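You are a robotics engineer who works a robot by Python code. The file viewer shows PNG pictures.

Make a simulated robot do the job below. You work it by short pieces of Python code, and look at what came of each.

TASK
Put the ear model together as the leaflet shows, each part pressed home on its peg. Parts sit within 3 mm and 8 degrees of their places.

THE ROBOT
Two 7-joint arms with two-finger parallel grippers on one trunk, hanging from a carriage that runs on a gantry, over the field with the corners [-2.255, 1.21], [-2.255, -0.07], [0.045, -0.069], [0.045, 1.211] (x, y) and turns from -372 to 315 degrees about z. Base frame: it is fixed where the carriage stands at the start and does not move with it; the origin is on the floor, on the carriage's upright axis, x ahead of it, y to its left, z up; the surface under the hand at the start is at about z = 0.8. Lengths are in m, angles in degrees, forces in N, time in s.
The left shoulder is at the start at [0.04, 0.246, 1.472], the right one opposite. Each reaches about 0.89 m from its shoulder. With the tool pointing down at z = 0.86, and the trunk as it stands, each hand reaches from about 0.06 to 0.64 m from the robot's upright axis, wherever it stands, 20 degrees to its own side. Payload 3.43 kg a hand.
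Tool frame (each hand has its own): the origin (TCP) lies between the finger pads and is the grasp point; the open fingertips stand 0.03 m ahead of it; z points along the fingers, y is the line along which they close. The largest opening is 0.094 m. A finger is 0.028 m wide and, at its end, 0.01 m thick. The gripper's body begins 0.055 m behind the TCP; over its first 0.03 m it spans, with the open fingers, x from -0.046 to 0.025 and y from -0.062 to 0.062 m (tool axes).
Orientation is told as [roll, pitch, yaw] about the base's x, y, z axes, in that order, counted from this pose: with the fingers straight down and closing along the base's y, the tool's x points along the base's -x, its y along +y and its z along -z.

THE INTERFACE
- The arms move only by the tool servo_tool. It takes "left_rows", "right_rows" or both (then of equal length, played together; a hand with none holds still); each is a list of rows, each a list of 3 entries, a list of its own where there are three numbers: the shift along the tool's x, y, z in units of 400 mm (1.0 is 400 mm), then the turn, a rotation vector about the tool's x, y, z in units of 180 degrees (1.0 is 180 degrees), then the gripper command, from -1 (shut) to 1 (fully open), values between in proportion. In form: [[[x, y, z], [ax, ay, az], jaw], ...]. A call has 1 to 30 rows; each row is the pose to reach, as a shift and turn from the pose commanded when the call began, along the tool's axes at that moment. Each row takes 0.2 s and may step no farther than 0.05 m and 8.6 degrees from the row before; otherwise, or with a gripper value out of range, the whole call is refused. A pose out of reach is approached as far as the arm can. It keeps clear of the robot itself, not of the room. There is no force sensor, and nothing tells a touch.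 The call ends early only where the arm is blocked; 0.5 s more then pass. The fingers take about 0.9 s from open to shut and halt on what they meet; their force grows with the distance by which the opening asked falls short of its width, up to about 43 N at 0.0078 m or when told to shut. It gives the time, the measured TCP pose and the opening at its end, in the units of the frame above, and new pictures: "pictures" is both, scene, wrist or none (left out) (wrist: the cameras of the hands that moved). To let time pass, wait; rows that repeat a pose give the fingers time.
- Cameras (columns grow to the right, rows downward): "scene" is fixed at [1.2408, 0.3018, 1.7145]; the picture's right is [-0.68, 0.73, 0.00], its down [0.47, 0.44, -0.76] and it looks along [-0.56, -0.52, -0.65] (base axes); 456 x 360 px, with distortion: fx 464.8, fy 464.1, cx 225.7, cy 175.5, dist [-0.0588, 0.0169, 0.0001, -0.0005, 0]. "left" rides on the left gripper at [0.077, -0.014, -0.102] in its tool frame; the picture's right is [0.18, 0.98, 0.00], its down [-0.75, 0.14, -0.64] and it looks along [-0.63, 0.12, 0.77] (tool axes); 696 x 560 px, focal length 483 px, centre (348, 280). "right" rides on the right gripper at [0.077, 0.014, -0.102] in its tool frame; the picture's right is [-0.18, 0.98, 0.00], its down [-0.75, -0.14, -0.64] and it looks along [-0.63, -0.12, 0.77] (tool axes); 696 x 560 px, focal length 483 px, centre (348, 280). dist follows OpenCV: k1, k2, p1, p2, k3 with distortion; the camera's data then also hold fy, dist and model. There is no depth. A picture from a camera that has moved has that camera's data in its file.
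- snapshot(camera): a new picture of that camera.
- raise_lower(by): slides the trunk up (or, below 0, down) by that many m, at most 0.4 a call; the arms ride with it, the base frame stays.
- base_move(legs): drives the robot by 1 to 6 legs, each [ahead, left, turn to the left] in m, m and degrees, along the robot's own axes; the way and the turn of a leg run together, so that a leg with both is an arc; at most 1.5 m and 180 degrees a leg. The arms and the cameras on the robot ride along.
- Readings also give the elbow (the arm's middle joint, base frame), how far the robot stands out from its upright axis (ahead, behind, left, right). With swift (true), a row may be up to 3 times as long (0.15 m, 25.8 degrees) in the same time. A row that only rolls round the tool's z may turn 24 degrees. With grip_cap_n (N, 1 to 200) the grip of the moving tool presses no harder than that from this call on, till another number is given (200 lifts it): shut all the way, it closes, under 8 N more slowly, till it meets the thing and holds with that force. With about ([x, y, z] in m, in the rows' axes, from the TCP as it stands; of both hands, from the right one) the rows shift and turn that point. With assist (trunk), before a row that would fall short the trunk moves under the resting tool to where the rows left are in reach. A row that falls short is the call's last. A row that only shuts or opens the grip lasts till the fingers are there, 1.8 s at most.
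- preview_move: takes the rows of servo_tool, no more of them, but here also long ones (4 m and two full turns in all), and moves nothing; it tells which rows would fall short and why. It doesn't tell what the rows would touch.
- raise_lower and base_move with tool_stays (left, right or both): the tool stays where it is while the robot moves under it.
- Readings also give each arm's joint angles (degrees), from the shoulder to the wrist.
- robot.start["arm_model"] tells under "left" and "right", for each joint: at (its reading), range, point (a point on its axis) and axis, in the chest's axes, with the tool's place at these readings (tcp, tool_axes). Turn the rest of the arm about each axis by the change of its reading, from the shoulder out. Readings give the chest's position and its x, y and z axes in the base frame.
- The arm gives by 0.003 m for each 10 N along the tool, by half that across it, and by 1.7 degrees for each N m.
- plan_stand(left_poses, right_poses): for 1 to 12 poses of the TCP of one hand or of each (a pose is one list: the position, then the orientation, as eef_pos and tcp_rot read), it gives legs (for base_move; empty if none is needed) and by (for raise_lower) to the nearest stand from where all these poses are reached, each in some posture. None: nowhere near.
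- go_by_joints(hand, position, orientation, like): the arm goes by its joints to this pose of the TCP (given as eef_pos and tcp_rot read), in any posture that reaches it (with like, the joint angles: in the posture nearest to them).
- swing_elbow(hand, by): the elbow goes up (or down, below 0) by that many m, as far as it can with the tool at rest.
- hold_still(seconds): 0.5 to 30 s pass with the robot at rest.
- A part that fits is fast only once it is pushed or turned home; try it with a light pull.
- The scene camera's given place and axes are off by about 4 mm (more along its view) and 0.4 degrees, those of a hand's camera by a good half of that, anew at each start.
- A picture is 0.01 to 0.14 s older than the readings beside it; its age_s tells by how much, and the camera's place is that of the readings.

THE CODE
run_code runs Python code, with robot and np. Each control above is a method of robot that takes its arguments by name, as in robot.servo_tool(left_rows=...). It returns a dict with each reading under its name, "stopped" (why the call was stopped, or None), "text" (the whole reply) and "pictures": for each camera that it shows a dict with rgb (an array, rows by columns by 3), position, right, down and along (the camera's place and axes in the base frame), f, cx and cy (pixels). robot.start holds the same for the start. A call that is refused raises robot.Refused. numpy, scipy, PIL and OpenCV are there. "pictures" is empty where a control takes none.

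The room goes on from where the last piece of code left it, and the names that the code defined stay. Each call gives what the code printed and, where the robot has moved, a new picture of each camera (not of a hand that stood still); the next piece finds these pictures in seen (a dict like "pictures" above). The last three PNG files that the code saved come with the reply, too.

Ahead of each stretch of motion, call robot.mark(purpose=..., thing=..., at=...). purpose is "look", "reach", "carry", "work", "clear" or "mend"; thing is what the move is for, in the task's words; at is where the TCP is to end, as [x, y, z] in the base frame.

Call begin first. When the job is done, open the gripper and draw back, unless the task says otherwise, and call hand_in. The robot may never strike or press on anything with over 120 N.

Request:
begin()

```text
The code runs in /workdir/runs/start0.
time: 0.0
left_eef_pos: [0.463, -0.0232, 1.1019]
left_tcp_rot: [0.0, -0.1, 0.1]
left_gripper_width: 0.094
left_joint angles: [20.3, -10.5, -33.1, 91.6, 6.5, -114.4, 28.6]
left_elbow: [0.1798, 0.1648, 1.171]
right_eef_pos: [0.311, -0.382, 1.0233]
right_tcp_rot: [0.0, 0.0, 0.0]
right_gripper_width: 0.094
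right_joint angles: [13.2, 69.9, -36.8, 116.4, -78.4, -27.5, 122.3]
right_elbow: [0.0933, -0.5561, 1.3461]
trunk travel left (down, up): [-0.625, 0.156]
robot x, y, heading: [-0.001, -0.001, -0.0]
stands out: [0.515, 0.094, 0.313, 0.638]
chest position: [-0.0003, 0.0001, 1.4717]
chest axes: [[1.0, 0.0, 0.0], [0.0, 1.0, 0.0], [0.0, 0.0, 1.0]]
at 0 s; pictures: scene, right, left
```

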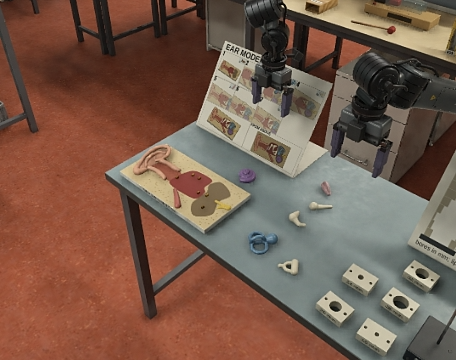

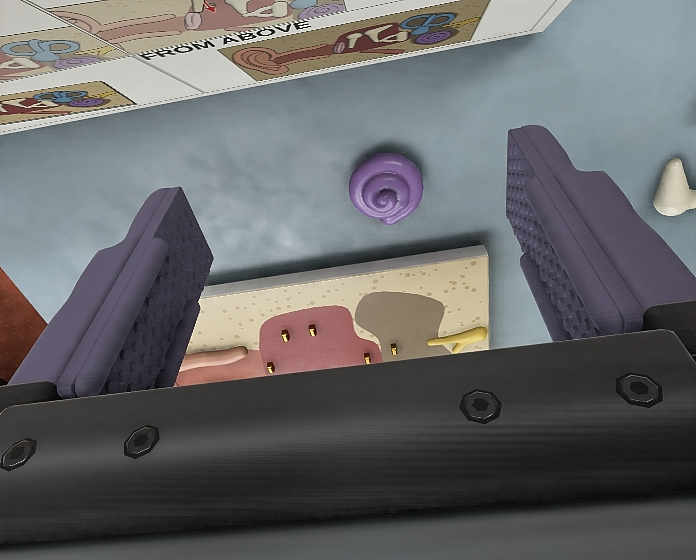

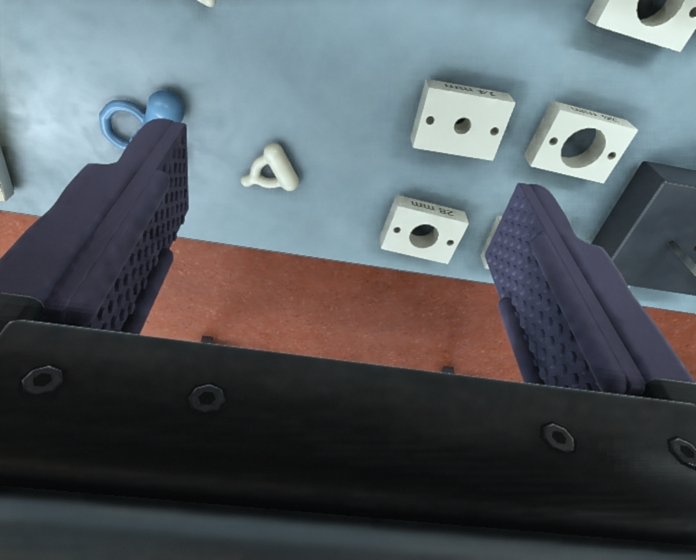

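```python
from PIL import Image
import cv2, json
S=robot.start
print(S.keys())
for k,v in S['pictures'].items():
    print(k,{a:(b if a!='rgb' else b.shape) for a,b in v.items()})
print(S['arm_model'])
def save(rgb,name,box=None,sc=1):
    im=Image.fromarray(rgb)
    if box: im=im.crop(box)
    im=im.resize((int(im.width*sc),int(im.height*sc)),Image.LANCZOS)
    im.save(name)
sc=S['pictures']['scene']['rgb']
save(sc,'a.png',(190,30,340,185),7)
save(sc,'b.png',(110,130,350,290),5)
save(S['pictures']['right']['rgb'],'c.png',(0,0,560,150),2.5)
```

```text
dict_keys(['stopped', 'text', 'time', 'left_eef_pos', 'left_tcp_rot', 'left_gripper_width', 'left_joint angles', 'left_elbow', 'right_eef_pos', 'right_tcp_rot', 'right_gripper_width', 'right_joint angles', 'right_elbow', 'trunk travel left (down, up)', 'robot x, y, heading', 'stands out', 'chest position', 'chest axes', 'pictures', 'arm_model'])
scene {'position': array([1.2408, 0.3018, 1.7145]), 'right': array([-0.6803,  0.7329,  0.    ]), 'down': array([ 0.4745,  0.4404, -0.7622]), 'along': array([-0.5586, -0.5185, -0.6474]), 'f': 464.8, 'cx': 225.7, 'cy': 175.5, 'fy': 464.1, 'dist': array([-0.0588,  0.0169,  0.0001, -0.0005,  0.    ]), 'model': 'radial', 'age_s': 0.117, 'rgb': (360, 456, 3)}
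right {'position': array([ 0.2337, -0.3664,  1.126 ]), 'right': array([0.1842, 0.9829, 0.0011]), 'down': array([ 0.7526, -0.1418,  0.643 ]), 'along': array([ 0.6321, -0.1176, -0.7659]), 'f': 483.4, 'cx': 348.0, 'cy': 280.0, 'age_s': 0.093, 'rgb': (560, 696, 3)}
left {'position': array([ 0.3854, -0.0377,  1.2034]), 'right': array([-1.836e-01,  9.830e-01,  7.000e-04]), 'down': array([0.7537, 0.1404, 0.6421]), 'along': array([ 0.631 ,  0.1185, -0.7666]), 'f': 483.4, 'cx': 348.0, 'cy': 280.0, 'age_s': 0.106, 'rgb': (560, 696, 3)}
{'left': {'at': [20.35, -10.53, -33.15, 91.6, 6.49, -114.39, 28.59], 'range': [[-66.0, 170.0], [-23.0, 147.0], [-147.0, 147.0], [2.0, 144.0], [-84.0, 84.0], [-115.0, 115.0], [-172.0, 172.0]], 'point': [[0.04, 0.1732, 0.0], [0.04, 0.2462, 0.0], [0.0747, 0.2276, -0.0937], [0.1793, 0.1674, -0.3003], [0.4002, 0.0106, -0.2126], [0.4627, -0.0234, -0.1803], [0.4627, -0.0235, -0.2353]], 'axis': [[0.0, -1.0, 0.0], [0.9376, 0.0, 0.3477], [-0.3419, 0.1828, 0.9218], [-0.5659, -0.8232, -0.0466], [-0.3627, 0.1977, 0.9107], [-0.4786, -0.8781, 0.0001], [-0.0001, 0.0001, 1.0]], 'slides': [False, False, False, False, False, False, False], 'tcp': [0.4627, -0.0235, -0.3703], 'tool_axes': [[-1.0, 0.0001, -0.0001], [0.0001, 1.0, -0.0001], [0.0001, -0.0001, -1.0]]}, 'right': {'at': [13.2, 69.9, -36.8, 116.42, -78.43, -27.54, 122.32], 'range': [[-66.0, 170.0], [-23.0, 147.0], [-147.0, 147.0], [2.0, 144.0], [-84.0, 84.0], [-115.0, 115.0], [-172.0, 172.0]], 'point': [[0.04, -0.1732, 0.0], [0.04, -0.2462, 0.0], [0.048, -0.3416, -0.034], [0.095, -0.5579, -0.1248], [0.3301, -0.4109, -0.1895], [0.3108, -0.3804, -0.2589], [0.3108, -0.3804, -0.3139]], 'axis': [[0.0, -1.0, 0.0], [-0.9736, 0.0, -0.2284], [0.0785, -0.9391, -0.3346], [0.4115, -0.2752, 0.8689], [0.4743, -0.7494, -0.462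], [0.845, 0.5348, 0.0], [0.0003, -0.0004, -1.0]], 'slides': [False, False, False, False, False, False, False], 'tcp': [0.3108, -0.3804, -0.4489], 'tool_axes': [[-1.0, -0.0001, -0.0003], [-0.0001, 1.0, -0.0004], [0.0003, -0.0004, -1.0]]}}
at 0 s; pictures: a.png, b.png, c.png
```

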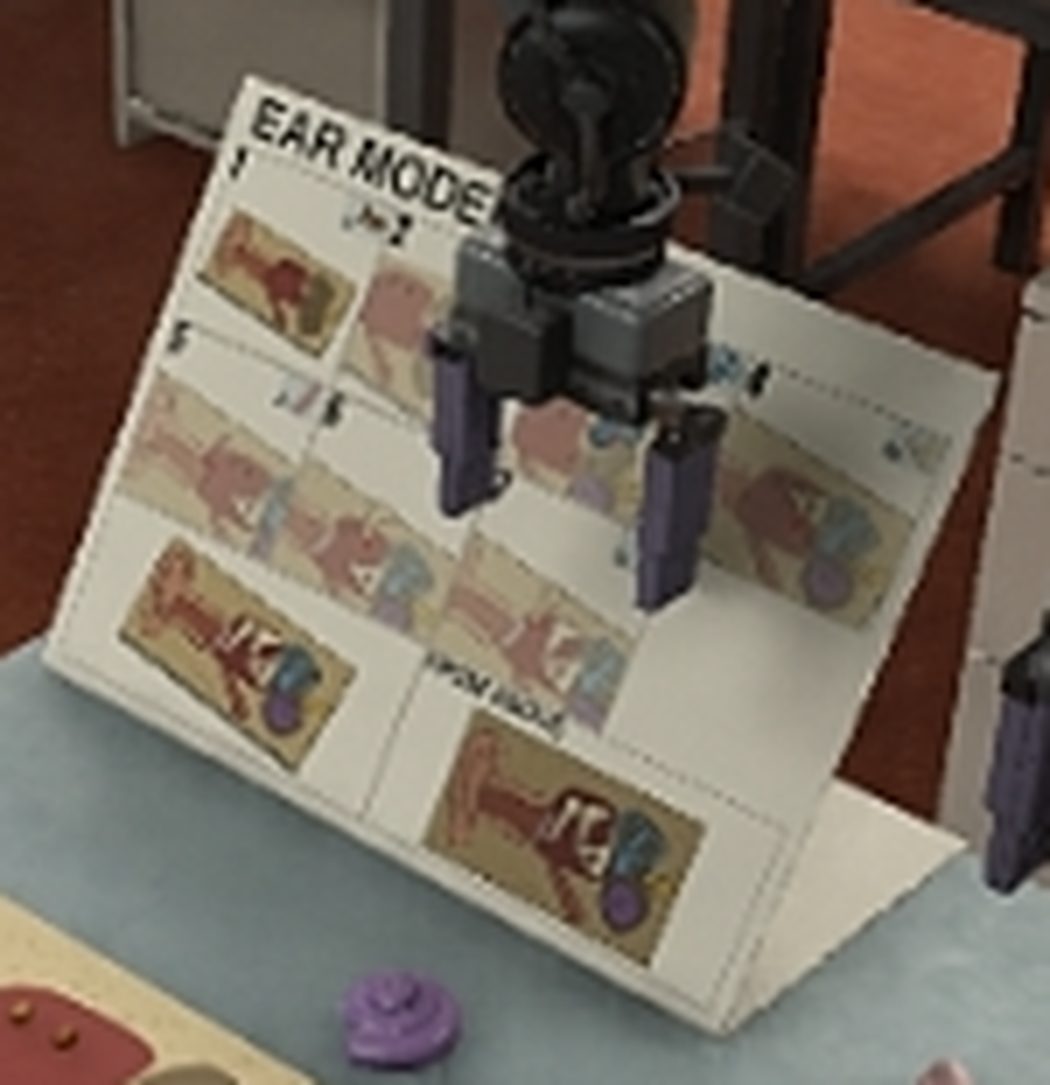

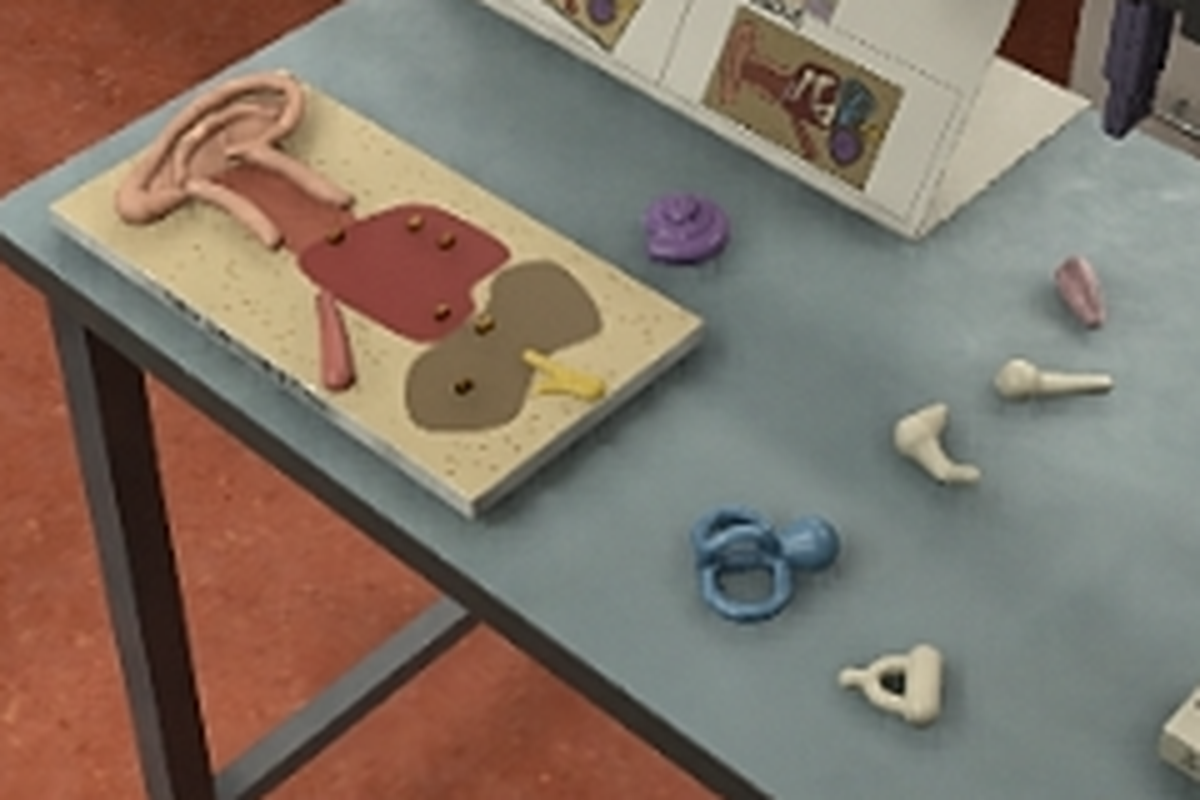

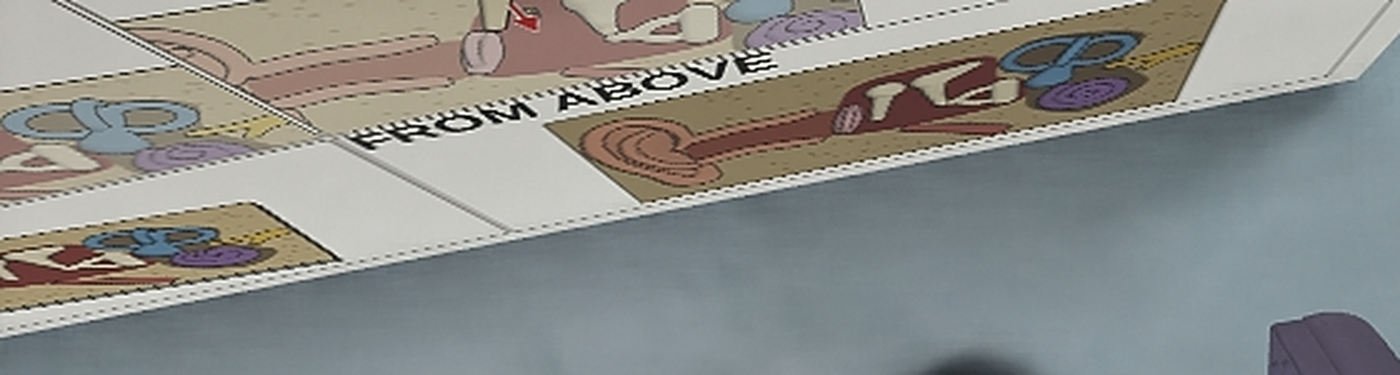

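```python
from scipy.spatial.transform import Rotation as Rot
np.set_printoptions(precision=4,suppress=True)
def ray(c,u,v):
    fy=c.get('fy',c['f'])
    x=(u-c['cx'])/c['f'];y=(v-c['cy'])/fy
    if 'dist' in c and c['dist'] is not None:
        K=np.array([[c['f'],0,c['cx']],[0,fy,c['cy']],[0,0,1]])
        x,y=cv2.undistortPoints(np.array([[[u,v]]],float),K,np.array(c['dist']))[0,0]
    d=np.array(c['right'])*x+np.array(c['down'])*y+np.array(c['along'])
    return d/np.linalg.norm(d)
def onz(c,u,v,z):
    d=ray(c,u,v);p=np.array(c['position']);return p+d*(z-p[2])/d[2]
def proj(c,P):
    P=np.atleast_2d(np.array(P,float))-np.array(c['position'])
    x=P@c['right']/(P@c['along']);y=P@c['down']/(P@c['along'])
    if 'dist' in c and c['dist'] is not None:
        k=c['dist'];r2=x*x+y*y;s=1+k[0]*r2+k[1]*r2*r2
        x,y=x*s+2*k[2]*x*y+k[3]*(r2+2*x*x),y*s+k[2]*(r2+2*y*y)+2*k[3]*x*y
    return np.c_[c['cx']+c['f']*x,c['cy']+c.get('fy',c['f'])*y]
def tri(obs):
    A=np.zeros((3,3));b=np.zeros(3)
    for c,u,v in obs:
        d=ray(c,u,v);M=np.eye(3)-np.outer(d,d);A+=M;b+=M@np.array(c['position'])
    P=np.linalg.solve(A,b)
    return P,[np.round(proj(c,P)[0]-[u,v],1) for c,u,v in obs]
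C0=S['pictures']
sc0,r0,l0=C0['scene'],C0['right'],C0['left']
def B(x,y): return (110+x/5,130+y/5)
for n,p in dict(cochlea=B(686,228),drum=B(1080,290),malleus=B(1040,380),incus=B(925,440),canals=B(760,555),stapes=B(905,685),b1=B(50,210),b2=B(470,505),b3=B(705,320),b4=B(300,80),
   leafL=(197,124),leafR=(293.5,177.5),leafback=(327,150.5),tabc=(105,173)).items():
    print(n,onz(sc0,*p,0.81))
print('cochlea',tri([(sc0,*B(683,205)),(r0,387,200)]))
print('board corner',tri([(sc0,*B(705,320)),(r0,488,254)]))
print('stapes',tri([(sc0,*B(845,680)),(l0,246,182)]))
for a,b in [((414,220),(285,333)),((446,238),(312,328)),((335,235),(270,367)),((441,311),(367,357)),((484,321),(394,347))]:
    print('peg',tri([(sc0,*B(*a)),(r0,*b)]))
save(r0['rgb'],'a.png',(180,130,520,390),3.5)
save(l0['rgb'],'b.png',(60,0,360,220),4)
```

```text
cochlea [ 0.4167 -0.3749  0.81  ]
drum [ 0.3024 -0.1694  0.81  ]
malleus [ 0.3814 -0.1436  0.81  ]
incus [ 0.4632 -0.163   0.81  ]
canals [ 0.5883 -0.176   0.81  ]
stapes [ 0.6055 -0.0699  0.81  ]
b1 [ 0.667  -0.6694  0.81  ]
b2 [ 0.6652 -0.3105  0.81  ]
b3 [ 0.4712 -0.3134  0.81  ]
b4 [ 0.4748 -0.6564  0.81  ]
leafL [ 0.3258 -0.683   0.81  ]
leafR [ 0.329  -0.2675  0.81  ]
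leafback [ 0.1471 -0.2682  0.81  ]
tabc [ 0.701  -0.6992  0.81  ]
cochlea (array([ 0.4156, -0.3746,  0.8258]), [array([1.1, 0.5]), array([-3.9,  3.1])])
board corner (array([ 0.4805, -0.3024,  0.822 ]), [array([1. , 0.3]), array([-3. ,  2.2])])
stapes (array([ 0.6177, -0.0933,  0.8025]), [array([1.1, 0.7]), array([-3.5,  0.6])])
peg (array([ 0.5352, -0.4828,  0.8249]), [array([0.8, 0.7]), array([-2.8,  2.3])])
peg (array([ 0.5335, -0.4574,  0.8247]), [array([0.9, 0.7]), array([-2.8,  2.3])])
peg (array([ 0.5766, -0.5081,  0.8253]), [array([0.5, 0.5]), array([-1.7,  1.4])])
peg (array([ 0.5802, -0.4148,  0.825 ]), [array([0.7, 0.5]), array([-2.1,  1.7])])
peg (array([ 0.5704, -0.3889,  0.8263]), [array([1.1, 0.7]), array([-3. ,  2.4])])
at 0 s; pictures: a.png, b.png
```

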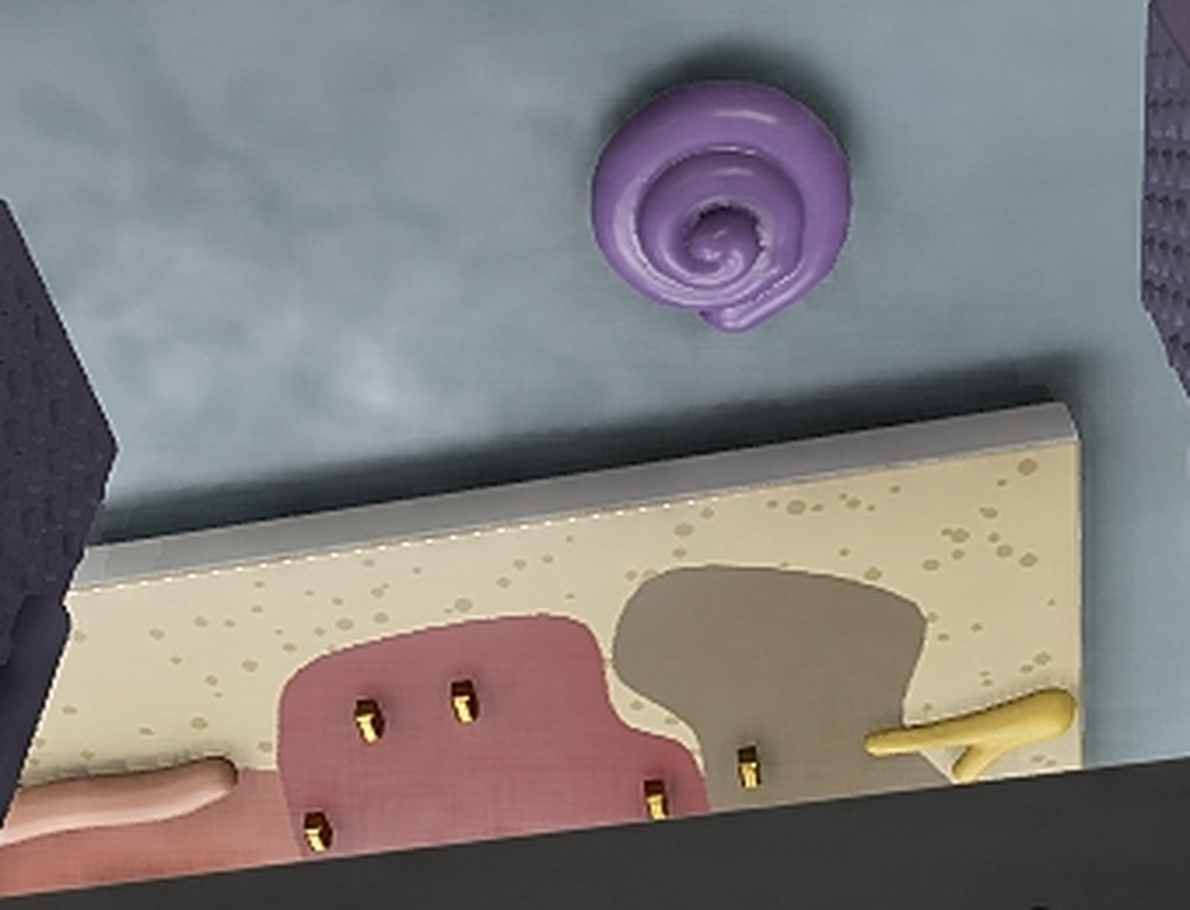

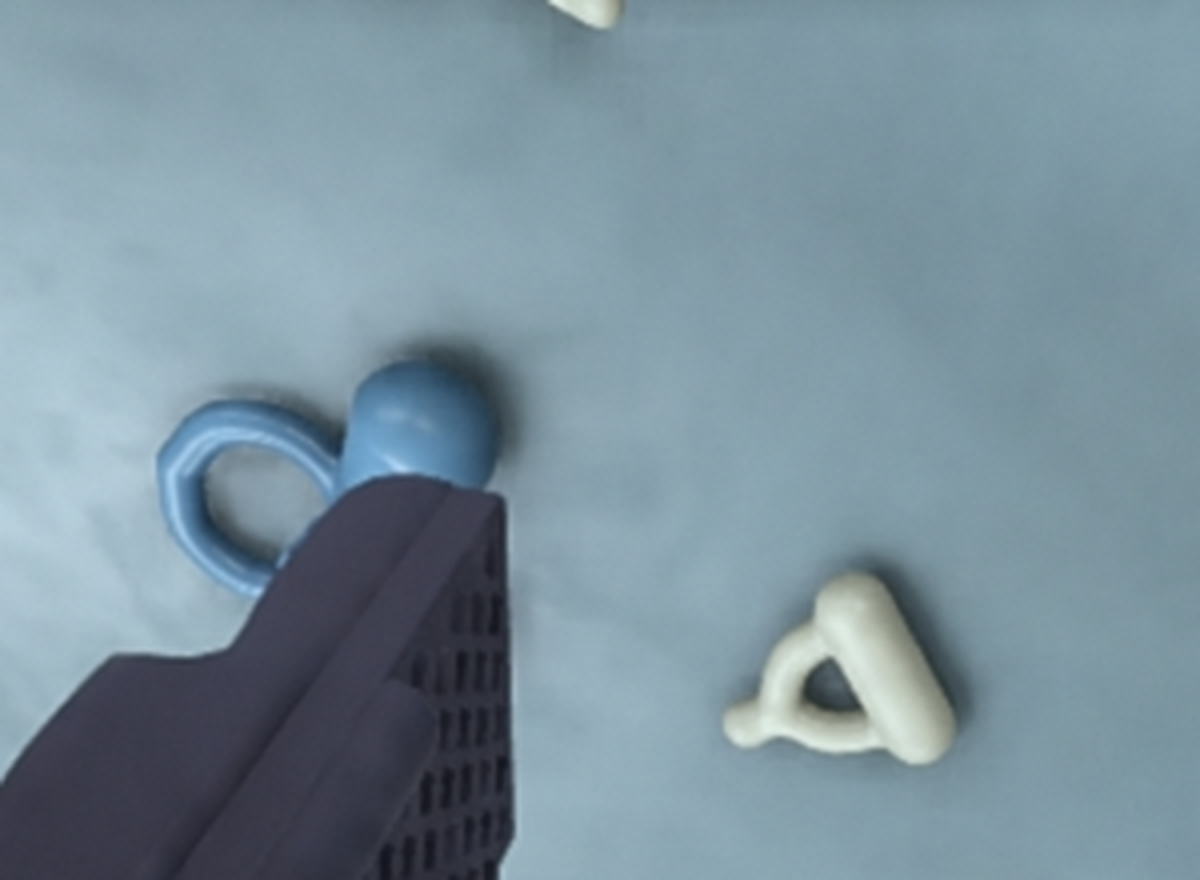

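```python
def ony(c,u,v,y):
    d=ray(c,u,v);p=np.array(c['position']);return p+d*(y-p[1])/d[1]
BL=onz(sc0,196.5,124,0.803);BR=onz(sc0,293.5,177.5,0.803)
TL=ony(sc0,225.3,40.5,BL[1]);TR=ony(sc0,332.5,83,BR[1])
print(BL,BR,TL,TR,np.linalg.norm(TL-BL))
R0=np.diag([-1.,1,-1])
def Rm(rpy): return Rot.from_euler('xyz',rpy,degrees=True).as_matrix()@R0
def rpy(R): return Rot.from_matrix(R@R0.T).as_euler('xyz',degrees=True)
def camrel(c,pos,R):
    return dict(p=R.T@(c['position']-pos),A=R.T@np.c_[c['right'],c['down'],c['along']])
CR={'right':camrel(r0,np.array([0.3105,-0.3803,1.0228]),R0),'left':camrel(l0,np.array([0.4624,-0.0234,1.1014]),R0)}
print(CR)
def vcam(h,pos,R):
    A=R@CR[h]['A'];return dict(position=np.array(pos)+R@CR[h]['p'],right=A[:,0],down=A[:,1],along=A[:,2],f=483.4,cx=348,cy=280)
board=np.array([[0.667,-0.66,0.815],[0.665,-0.31,0.815],[0.475,-0.31,0.815],[0.475,-0.66,0.815]])
def simview(h,pos,r):
    c=vcam(h,pos,Rm(r));im=(C0[h]['rgb']*0.6).astype(np.uint8).copy()
    L=lambda a,b:BL+(BR-BL)*a+(TL-BL)*b
    for a0,a1,b0,b1 in [(0,1,0,1),(0,.5,0,.3),(.5,1,0,.3)]+[(i/4,i/4+.25,j,j+.3) for i in range(4) for j in (.3,.6)]:
        cv2.polylines(im,[proj(c,[L(a0,b0),L(a1,b0),L(a1,b1),L(a0,b1)]).astype(np.int32)],True,(255,255,0),2)
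    for p in proj(c,[[0.416,-0.375,0.82]]): cv2.circle(im,tuple(int(x) for x in p),20,(255,0,255),2)
    return im
cands=[([0.50,-0.47,1.12],[0,-25,180]),([0.52,-0.47,1.08],[0,-35,180]),([0.48,-0.47,1.15],[0,-20,187]),([0.55,-0.47,1.15],[0,-30,187])]
ims=[simview('right',*c) for c in cands]
save(np.vstack([np.hstack(ims[:2]),np.hstack(ims[2:])]),'a.png')
for c in cands: print(Rm(c[1])[:,2], robot.plan_stand(right_poses=[list(c[0])+list(c[1])])['text'])
```

```text
[ 0.3199 -0.6919  0.803 ] [ 0.322  -0.2719  0.803 ] [ 0.1721 -0.6919  1.0633] [ 0.1771 -0.2719  1.0657] 0.299326281073048
{'right': {'p': array([ 0.0768,  0.0139, -0.1032]), 'A': array([[-0.1842, -0.7526, -0.6321],
       [ 0.9829, -0.1418, -0.1176],
       [-0.0011, -0.643 ,  0.7659]])}, 'left': {'p': array([ 0.077 , -0.0143, -0.102 ]), 'A': array([[ 0.1836, -0.7537, -0.631 ],
       [ 0.983 ,  0.1404,  0.1185],
       [-0.0007, -0.6421,  0.7666]])}}
[-0.4226  0.     -0.9063] legs: [[0.0454, -0.0654, 0.0]]
by: 0.0
[-0.5736  0.     -0.8192] legs: [[0.0454, -0.0002, 0.0], [0.0, 0.0, 15.0]]
by: -0.1
[-0.3395 -0.0417 -0.9397] legs: []
by: 0.0
[-0.4963 -0.0609 -0.866 ] legs: [[0.0454, -0.0654, 0.0], [0.0, 0.0, 15.0]]
by: 0.0
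at 0 s; pictures: scene, a.png
```

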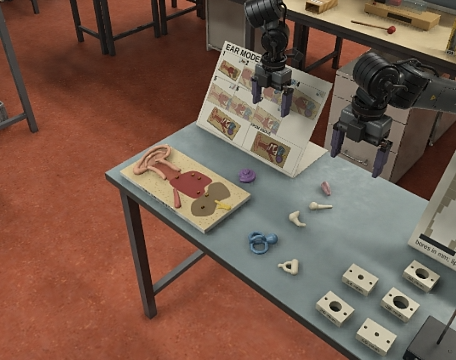

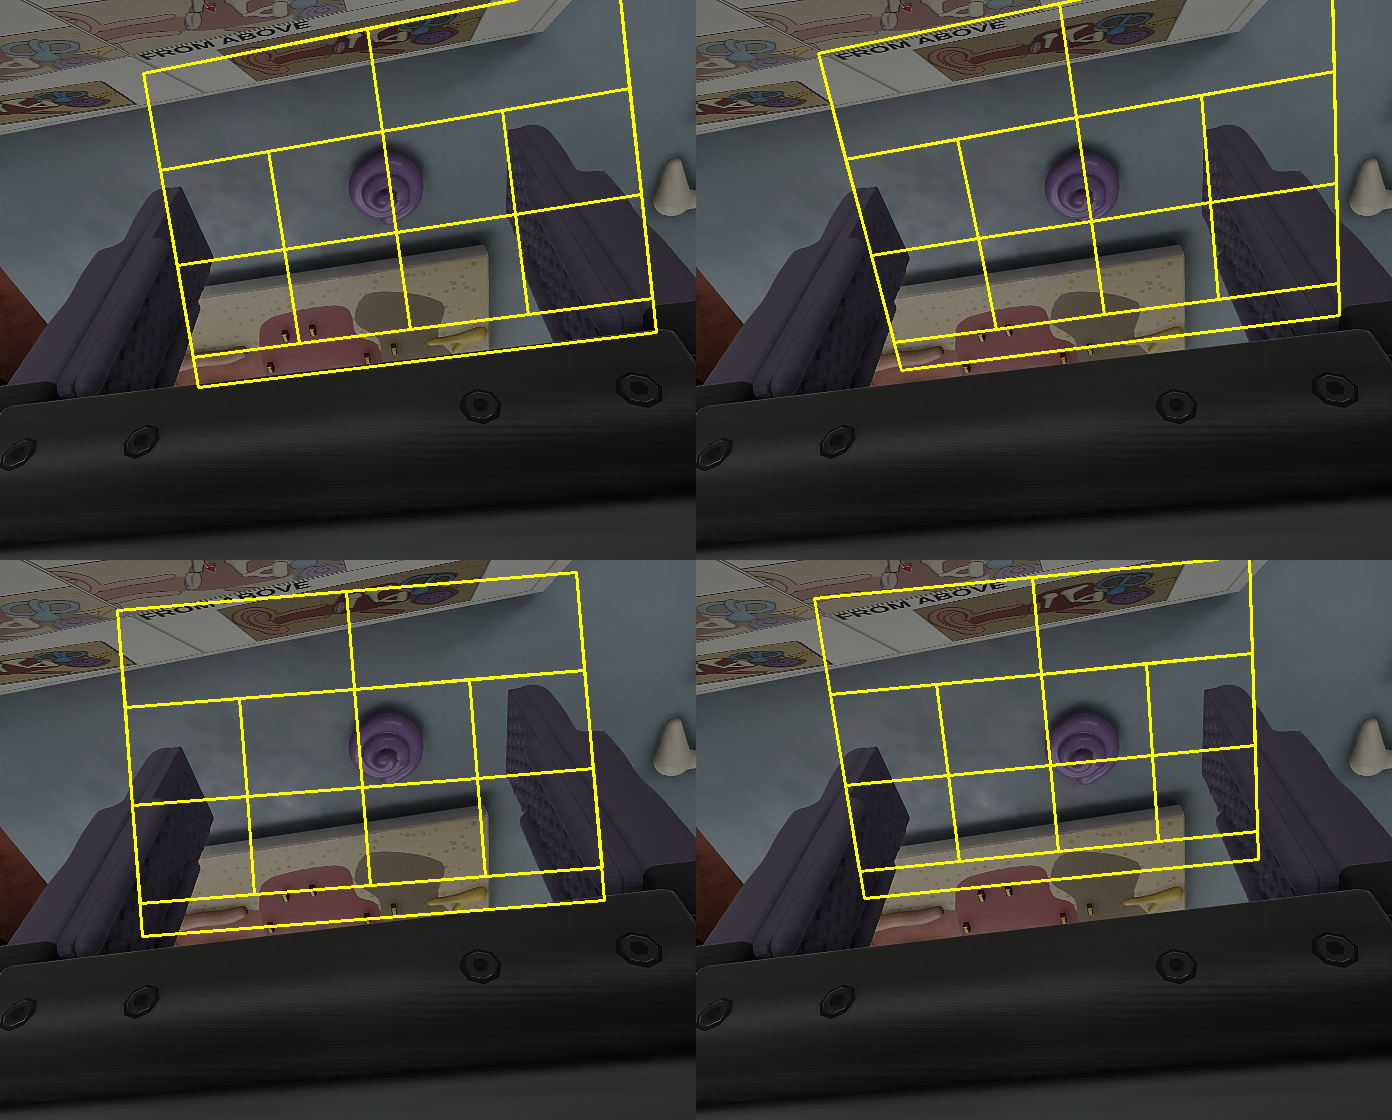

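```python
from scipy.optimize import least_squares
AM=S['arm_model']
def fk(h,q,all=False):
    m=AM[h];R=np.eye(3);t=np.zeros(3);pts=[]
    for i in range(7):
        p=np.array(m['point'][i]);a=np.array(m['axis'][i]);a=a/np.linalg.norm(a)
        pts.append(R@p+t)
        Ri=Rot.from_rotvec(a*np.radians(q[i]-m['at'][i])).as_matrix()
        t=t+R@(p-Ri@p);R=R@Ri
    P=R@np.array(m['tcp'])+t;A=R@np.array(m['tool_axes']).T
    return (P,A,np.array(pts)) if all else (P,A)
def ik(h,pos,R,stand,q0=None):
    x,y,hd,z=stand;Rz=Rot.from_euler('z',hd,degrees=True).as_matrix()
    p=Rz.T@(np.array(pos)-[x,y,z]);Rt=Rz.T@R
    rg=np.array(AM[h]['range']);mid=rg.mean(1);hw=(rg[:,1]-rg[:,0])/2
    def res(q):
        P,A=fk(h,q);return np.r_[(P-p)*1000,Rot.from_matrix(A@Rt.T).as_rotvec()*300,((q-mid)/hw)**3*0.5]
    q0=np.clip(np.array(AM[h]['at']) if q0 is None else q0,rg[:,0]+1e-3,rg[:,1]-1e-3)
    s=least_squares(res,q0,bounds=(rg[:,0],rg[:,1]),max_nfev=60)
    P,A,pts=fk(h,s.x,True)
    return s.x,np.linalg.norm(s.fun[:6]),pts@Rz.T+[x,y,z]
T=dict(coch=(0.416,-0.375,0.835),drum=(0.302,-0.169,0.835),stap=(0.61,-0.08,0.835),can=(0.588,-0.176,0.835),pdrum=(0.577,-0.508,0.85),pcoch=(0.62,-0.37,0.85))
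for st in [(0.045,-0.069,20,1.39),(0.045,-0.069,30,1.42),(0.045,-0.069,30,1.37),(0.045,-0.069,40,1.45)]:
    print(st)
    for n,p in T.items():
        q,e,pts=ik('right',p,Rm([0,0,90]),st,np.array([30,30,0,70,0,-30,0.]))
        print('  ',n,q.round(0),round(e,1),pts[3].round(2))
print('card',onz(sc0,408,244,0.803),onz(sc0,456,270,0.803))
cb=onz(sc0,408,244,0.803);print(ony(sc0,456,137,cb[1]))
print('dark base',onz(l0,672,243,0.83),onz(sc0,436,343,0.83))
save(sc0['rgb'],'a.png',(300,100,456,360),4)
```

```text
(0.045, -0.069, 20, 1.39)
   coch [-21.  61. -15. 107. -60. -36.  25.] 0.0 [ 0.24 -0.57  1.22]
   drum [-32.  11.  -9. 118. -40. -83. -17.] 0.0 [ 0.05 -0.4   1.09]
   stap [ 23.   4.  -4.  63. -49. -83. -19.] 0.0 [ 0.32 -0.25  1.09]
   can [ 10.   3.  11.  78. -43. -89. -38.] 0.0 [ 0.26 -0.28  1.06]
   pdrum [  9.  63. -24.  67. -66. -19.   1.] 0.0 [ 0.32 -0.55  1.23]
   pcoch [ 12.   9.  36.  75. -41. -90. -66.] 0.0 [ 0.28 -0.32  1.07]
(0.045, -0.069, 30, 1.42)
   coch [-41.  65.  -8. 106. -42. -31.  24.] 0.0 [ 0.29 -0.56  1.29]
   drum [-17.  42. -36. 115. -53. -64.  40.] 0.0 [ 0.26 -0.47  1.16]
   stap [ 14.   9.   5.  68. -48. -80. -19.] 0.0 [ 0.33 -0.25  1.1 ]
   can [  3.   6.  21.  81. -46. -84. -35.] 0.0 [ 0.27 -0.28  1.09]
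   pdrum [-15.  72. -20.  71. -51.  -6.   9.] 0.0 [ 0.36 -0.54  1.3 ]
   pcoch [  5.  13.  47.  74. -54. -84. -54.] 0.0 [ 0.29 -0.32  1.1 ]
(0.045, -0.069, 30, 1.37)
   coch [-51.  58.  12. 114. -57. -35.  25.] 0.0 [ 0.25 -0.57  1.23]
   drum [ -8.  46. -41. 123. -77. -62.  69.] 0.0 [ 0.31 -0.47  1.12]
   stap [ 11.   1.  12.  81. -33. -92. -39.] 0.0 [ 0.29 -0.23  1.04]
   can [  3.  -1.  26.  92. -34. -94. -52.] 0.0 [ 0.24 -0.24  1.03]
   pdrum [-29.  83. -13.  81. -47.  -0.  20.] 0.0 [ 0.37 -0.55  1.31]
   pcoch [  7.   4.  52.  87. -31. -96. -81.] 0.0 [ 0.28 -0.27  1.04]
(0.045, -0.069, 40, 1.45)
   coch [-32.  79. -44. 103. -14. -22.  37.] 0.0 [ 0.42 -0.5   1.36]
   drum [-12.  54. -54. 113. -31. -56.  45.] 0.0 [ 0.38 -0.45  1.23]
   stap [  6.  13.  13.  71. -48. -74. -17.] 0.0 [ 0.34 -0.26  1.13]
   can [ -5.   9.  29.  81. -50. -76. -29.] 0.0 [ 0.28 -0.28  1.12]
   pdrum [-41.  63.   4.  67. -46.  -4.   4.] 0.0 [ 0.37 -0.51  1.31]
   pcoch [-18.  47.  14.  69. -64. -34.  -1.] 0.0 [ 0.36 -0.45  1.22]
card [0.3335 0.1074 0.803 ] [0.3315 0.2361 0.803 ]
[0.2627 0.1074 1.1081]
dark base [0.5916 0.3134 0.83  ] [0.5754 0.2842 0.83  ]
at 0 s; pictures: a.png
```

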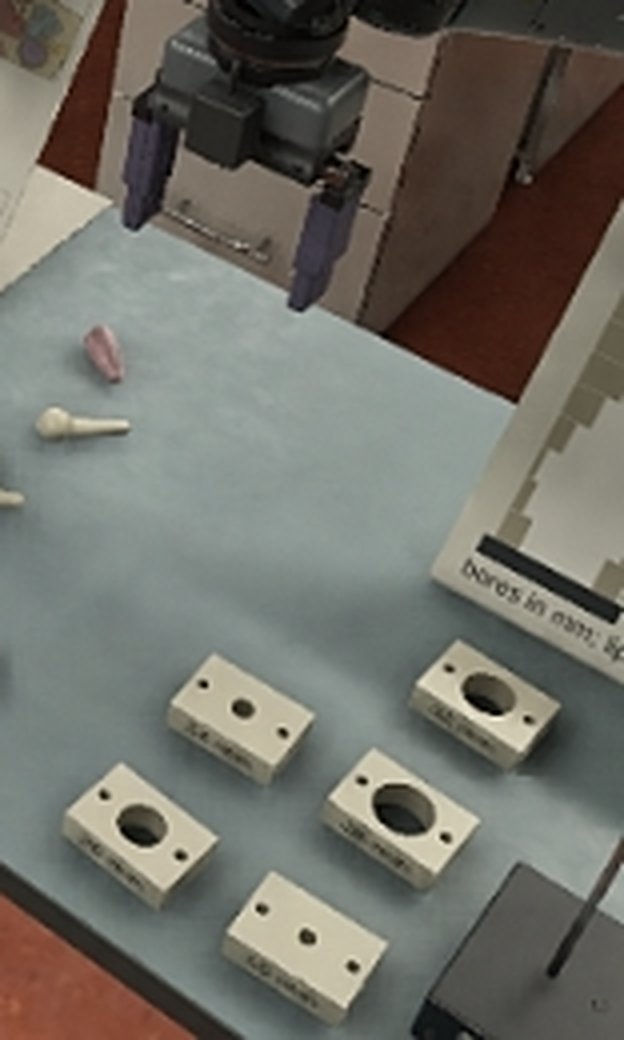

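```python
print(ony(sc0,456,150,cb[1]))
for st in [(0.045,-0.069,15,1.472),(0.045,-0.069,22,1.472),(0.045,-0.069,30,1.472)]:
    print(st)
    for n,p in T.items():
        q,e,pts=ik('right',p,Rm([0,0,90]),st,np.array([10,40,0,70,-50,-30,0.]))
        print('  ',n,q.round(0),round(e,1),pts[3].round(2))
    for p,r in [([0.48,-0.47,1.13],[0,-22,187]),([0.40,-0.38,0.98],[0,-30,187])]:
        q,e,pts=ik('right',p,Rm(r),st,np.array([10,60,0,70,-50,-30,-50.]))
        print('   look',q.round(0),round(e,1),pts[3].round(2))
import inspect
print([m for m in dir(robot) if not m.startswith('_')])
```

```text
[0.208  0.1074 1.0407]
(0.045, -0.069, 15, 1.472)
   coch [ -6.  51. -30.  88. -52. -38.   9.] 0.0 [ 0.22 -0.54  1.24]
   drum [ -5.  33. -45.  99. -46. -64.  19.] 0.0 [ 0.19 -0.46  1.17]
   stap [ 36.   3. -27.  31. -35. -58. -23.] 0.0 [ 0.36 -0.24  1.21]
   can [ 24.  14. -20.  51. -47. -62. -18.] 0.0 [ 0.32 -0.32  1.18]
   pdrum [ 23.  46. -28.  42. -59. -27. -21.] 0.0 [ 0.32 -0.49  1.25]
   pcoch [ 25.  29. -11.  44. -56. -52. -28.] 0.0 [ 0.34 -0.41  1.21]
   look [ 113.   73. -137.   99.  -84.   14.  -61.] 0.0 [ 0.34 -0.57  1.5 ]
   look [  73.   61. -117.   97.  -71.    8.  -48.] 0.0 [ 0.39 -0.52  1.4 ]
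(0.045, -0.069, 22, 1.472)
   coch [-15.  57. -29.  93. -45. -33.  15.] 0.0 [ 0.26 -0.55  1.28]
   drum [ -4.  40. -51. 102. -44. -60.  31.] 0.0 [ 0.25 -0.46  1.2 ]
   stap [ 30.  12. -25.  43. -45. -59. -11.] 0.0 [ 0.37 -0.26  1.2 ]
   can [ 19.  22. -19.  57. -55. -58.  -6.] 0.0 [ 0.34 -0.34  1.18]
   pdrum [ 11.  55. -29.  50. -56. -17. -10.] 0.0 [ 0.34 -0.5   1.27]
   pcoch [ 15.  36.  -7.  51. -60. -47. -18.] 0.0 [ 0.34 -0.42  1.21]
   look [-31. 119. -14. 108. -56.  25. -53.] 0.0 [ 0.39 -0.52  1.59]
   look [ 57.  72. -99. 101. -74.   3. -49.] 0.0 [ 0.39 -0.53  1.39]
(0.045, -0.069, 30, 1.472)
   coch [-20.  68. -38.  96. -31. -26.  25.] 0.0 [ 0.33 -0.54  1.33]
   drum [-12.  43. -46. 105. -36. -59.  30.] 0.0 [ 0.28 -0.47  1.21]
   stap [ 23.  19. -20.  52. -52. -58.  -0.] 0.0 [ 0.39 -0.28  1.19]
   can [ 11.  28. -13.  65. -59. -55.   2.] 0.0 [ 0.35 -0.35  1.18]
   pdrum [ -5.  63. -27.  58. -49.  -7.   0.] 0.0 [ 0.36 -0.51  1.3 ]
   pcoch [ 10.  53. -28.  60. -58. -24.   5.] 0.0 [ 0.39 -0.46  1.26]
   look [ -9. 117. -41. 111. -53.  24. -54.] 0.0 [ 0.4  -0.51  1.6 ]
   look [ 37.  82. -85. 105. -68.   2. -48.] 0.0 [ 0.41 -0.52  1.41]
['Refused', 'start']
at 0 s; pictures: none, as the robot has not moved
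```

```python
LOG=[]
ST={'r':S}
def upd(r):
    ST['r']=r;LOG.append(r);return r
def pose(h='right',r=None):
    r=r or ST['r'];return np.array(r[h+'_eef_pos']),Rm(r[h+'_tcp_rot'])
def brief(r,h='right'):
    print('t',r['time'],'stop',r['stopped'],r[h+'_eef_pos'],r[h+'_tcp_rot'],'w',r[h+'_gripper_width'],'q',r[h+'_joint angles'],'elb',r[h+'_elbow'],'chest',r['chest position'])
a=np.radians(12.5);d=np.array([0.043,-0.066])
leg=np.array([[np.cos(a),np.sin(a)],[-np.sin(a),np.cos(a)]])@d/(np.sin(a)/a)
robot.mark(purpose='reach',thing='ear model parts and leaflet',at=[0.486,-0.281,1.023])
r=upd(robot.base_move(legs=[[float(leg[0]),float(leg[1]),25.0]]))
print(r['text'])
```

```text
time: 1.9
left_eef_pos: [0.4722, 0.1079, 1.1016]
left_tcp_rot: [0.0, 0.2, 24.7]
left_gripper_width: 0.094
left_joint angles: [20.3, -10.5, -33.1, 91.6, 6.5, -114.4, 28.6]
left_elbow: [0.1374, 0.1621, 1.171]
right_eef_pos: [0.4851, -0.2789, 1.0231]
right_tcp_rot: [0.0, -0.1, 24.7]
right_gripper_width: 0.094
right_joint angles: [13.2, 69.9, -36.8, 116.4, -78.4, -27.5, 122.3]
right_elbow: [0.363, -0.5326, 1.3468]
trunk travel left (down, up): [-0.625, 0.156]
robot x, y, heading: [0.0426, -0.0638, 24.7]
stands out: [0.515, 0.094, 0.313, 0.638]
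chest position: [0.0437, -0.0657, 1.4727]
chest axes: [[0.9075, 0.42, -0.0001], [-0.42, 0.9075, -0.0001], [0.0001, 0.0001, 1.0]]
at 2 s; pictures: scene, right, left
```

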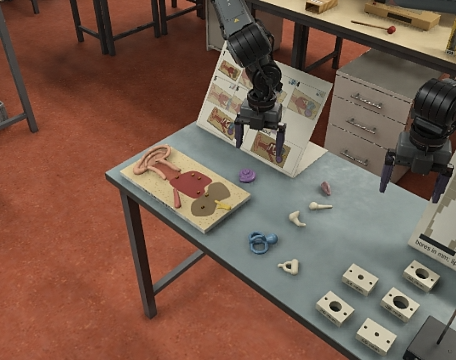

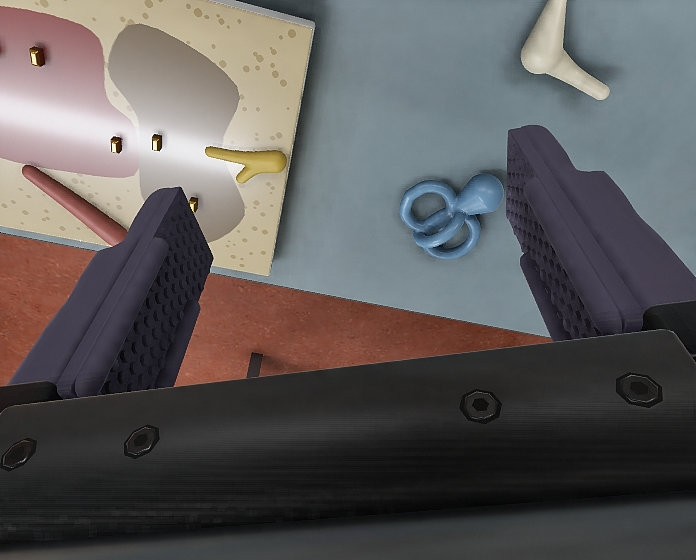

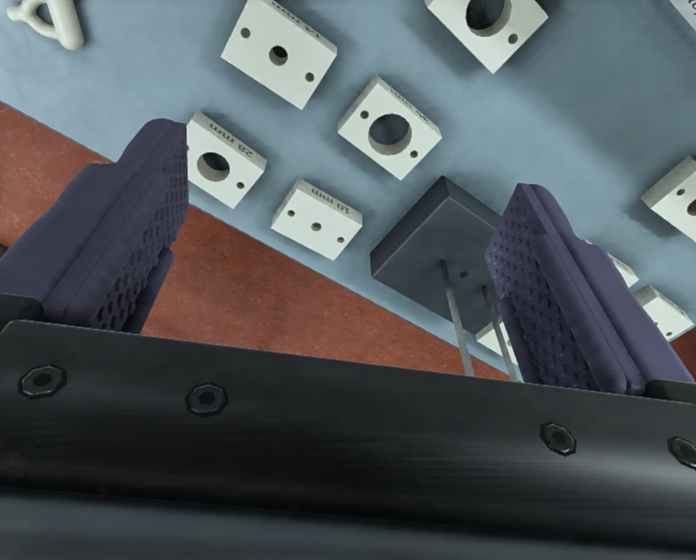

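```python
from scipy.spatial.transform import Slerp
PIC={'r0':r0,'l0':l0,'s0':sc0,'r1':seen['right'],'l1':seen['left'],'s1':seen['scene']}
print({k:v for k,v in seen['right'].items() if k!='rgb'})
print(camrel(seen['right'],*pose()))
def fkw(h,r=None):
    r=r or ST['r'];P,A=fk(h,r[h+'_joint angles']);C=np.array(r['chest axes']).T
    return C@P+np.array(r['chest position']),C@A
print(fkw('right')[0],rpy(fkw('right')[1]))
JAW={'right':1.0,'left':1.0}
def jaw_of(w): return float(np.clip(w/0.094*2-1,-1,1))
def mkrows(p0,Ra,way,j0,vmax=0.04,wmax=8.0,ease=True,nmin=1):
    """way: list of (pos,R,jaw); one flowing path through them"""
    P=[np.array(p0)]+[np.array(w[0],float) for w in way];Rs=[Ra]+[w[1] for w in way];J=[j0]+[w[2] for w in way]
    cost=[max(np.linalg.norm(P[i+1]-P[i])/(way[i][3] if len(way[i])>3 else vmax),np.degrees(Rot.from_matrix(Rs[i].T@Rs[i+1]).magnitude())/wmax,1e-3) for i in range(len(way))]
    s=np.r_[0,np.cumsum(cost)];tot=s[-1]
    n=max(nmin,int(np.ceil(tot+(1 if ease and tot>1.5 else 0))))
    w=np.ones(n)
    if ease and n>2: w[0]=0.5;w[-1]=0.5
    u=np.cumsum(w)/w.sum()*tot;u[-1]=tot
    sl=Slerp(s,Rot.from_matrix(np.array(Rs)));rows=[]
    for t in u:
        p=np.array([np.interp(t,s,[q[k] for q in P]) for k in range(3)]);R=sl(min(t,tot)).as_matrix()
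        rows.append([list(map(float,Ra.T@(p-p0)/0.4)),list(map(float,Rot.from_matrix(Ra.T@R).as_rotvec()/np.pi)),float(np.interp(t,s,J))])
    return rows
def curve(p0,Ra,j0,ctrl,R1,j1,n=12,rend=1.0):
    """Bezier through control points; turn done by fraction rend"""
    pts=[np.array(p0,float)]+[np.array(c,float) for c in ctrl];out=[]
    sl=Slerp([0,1],Rot.from_matrix(np.array([Ra,R1])))
    for t in np.linspace(0,1,n+1)[1:]:
        q=pts
        while len(q)>1: q=[a*(1-t)+b*t for a,b in zip(q[:-1],q[1:])]
        f=min(1,t/rend);out.append((q[0],sl(f).as_matrix(),j0+(j1-j0)*f))
    return out
p,R=pose()
rows=mkrows(p,R,[([0.47,-0.465,1.12],Rm([0,-22,187]),1.0)],1.0)
print(len(rows));print(robot.preview_move(right_rows=rows)['text'])
ims=[simview('right',*c) for c in [([0.47,-0.465,1.12],[0,-22,187]),([0.47,-0.48,1.12],[0,-22,187])]]
save(np.hstack(ims),'a.png')
save(PIC['r1']['rgb'],'b.png',(0,0,330,290),3.5)
save(PIC['r1']['rgb'],'c.png',(370,0,640,280),3.5)
```

```text
{'position': array([ 0.4078, -0.3001,  1.1252]), 'right': array([-0.2448,  0.9696, -0.0019]), 'down': array([0.7435, 0.1889, 0.6415]), 'along': array([ 0.6224,  0.1556, -0.7671]), 'f': 483.4, 'cx': 348.0, 'cy': 280.0, 'age_s': 0.102}
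{'p': array([ 0.0789,  0.013 , -0.1022]), 'A': array([[-0.1828, -0.7555, -0.6291],
       [ 0.9832, -0.1391, -0.1187],
       [ 0.0022, -0.6402,  0.7682]])}
[ 0.4855 -0.2803  1.0238] [ 0.0126 -0.0061 24.8297]
22
every row is in reach
at 2 s; pictures: scene, a.png, b.png, c.png
```

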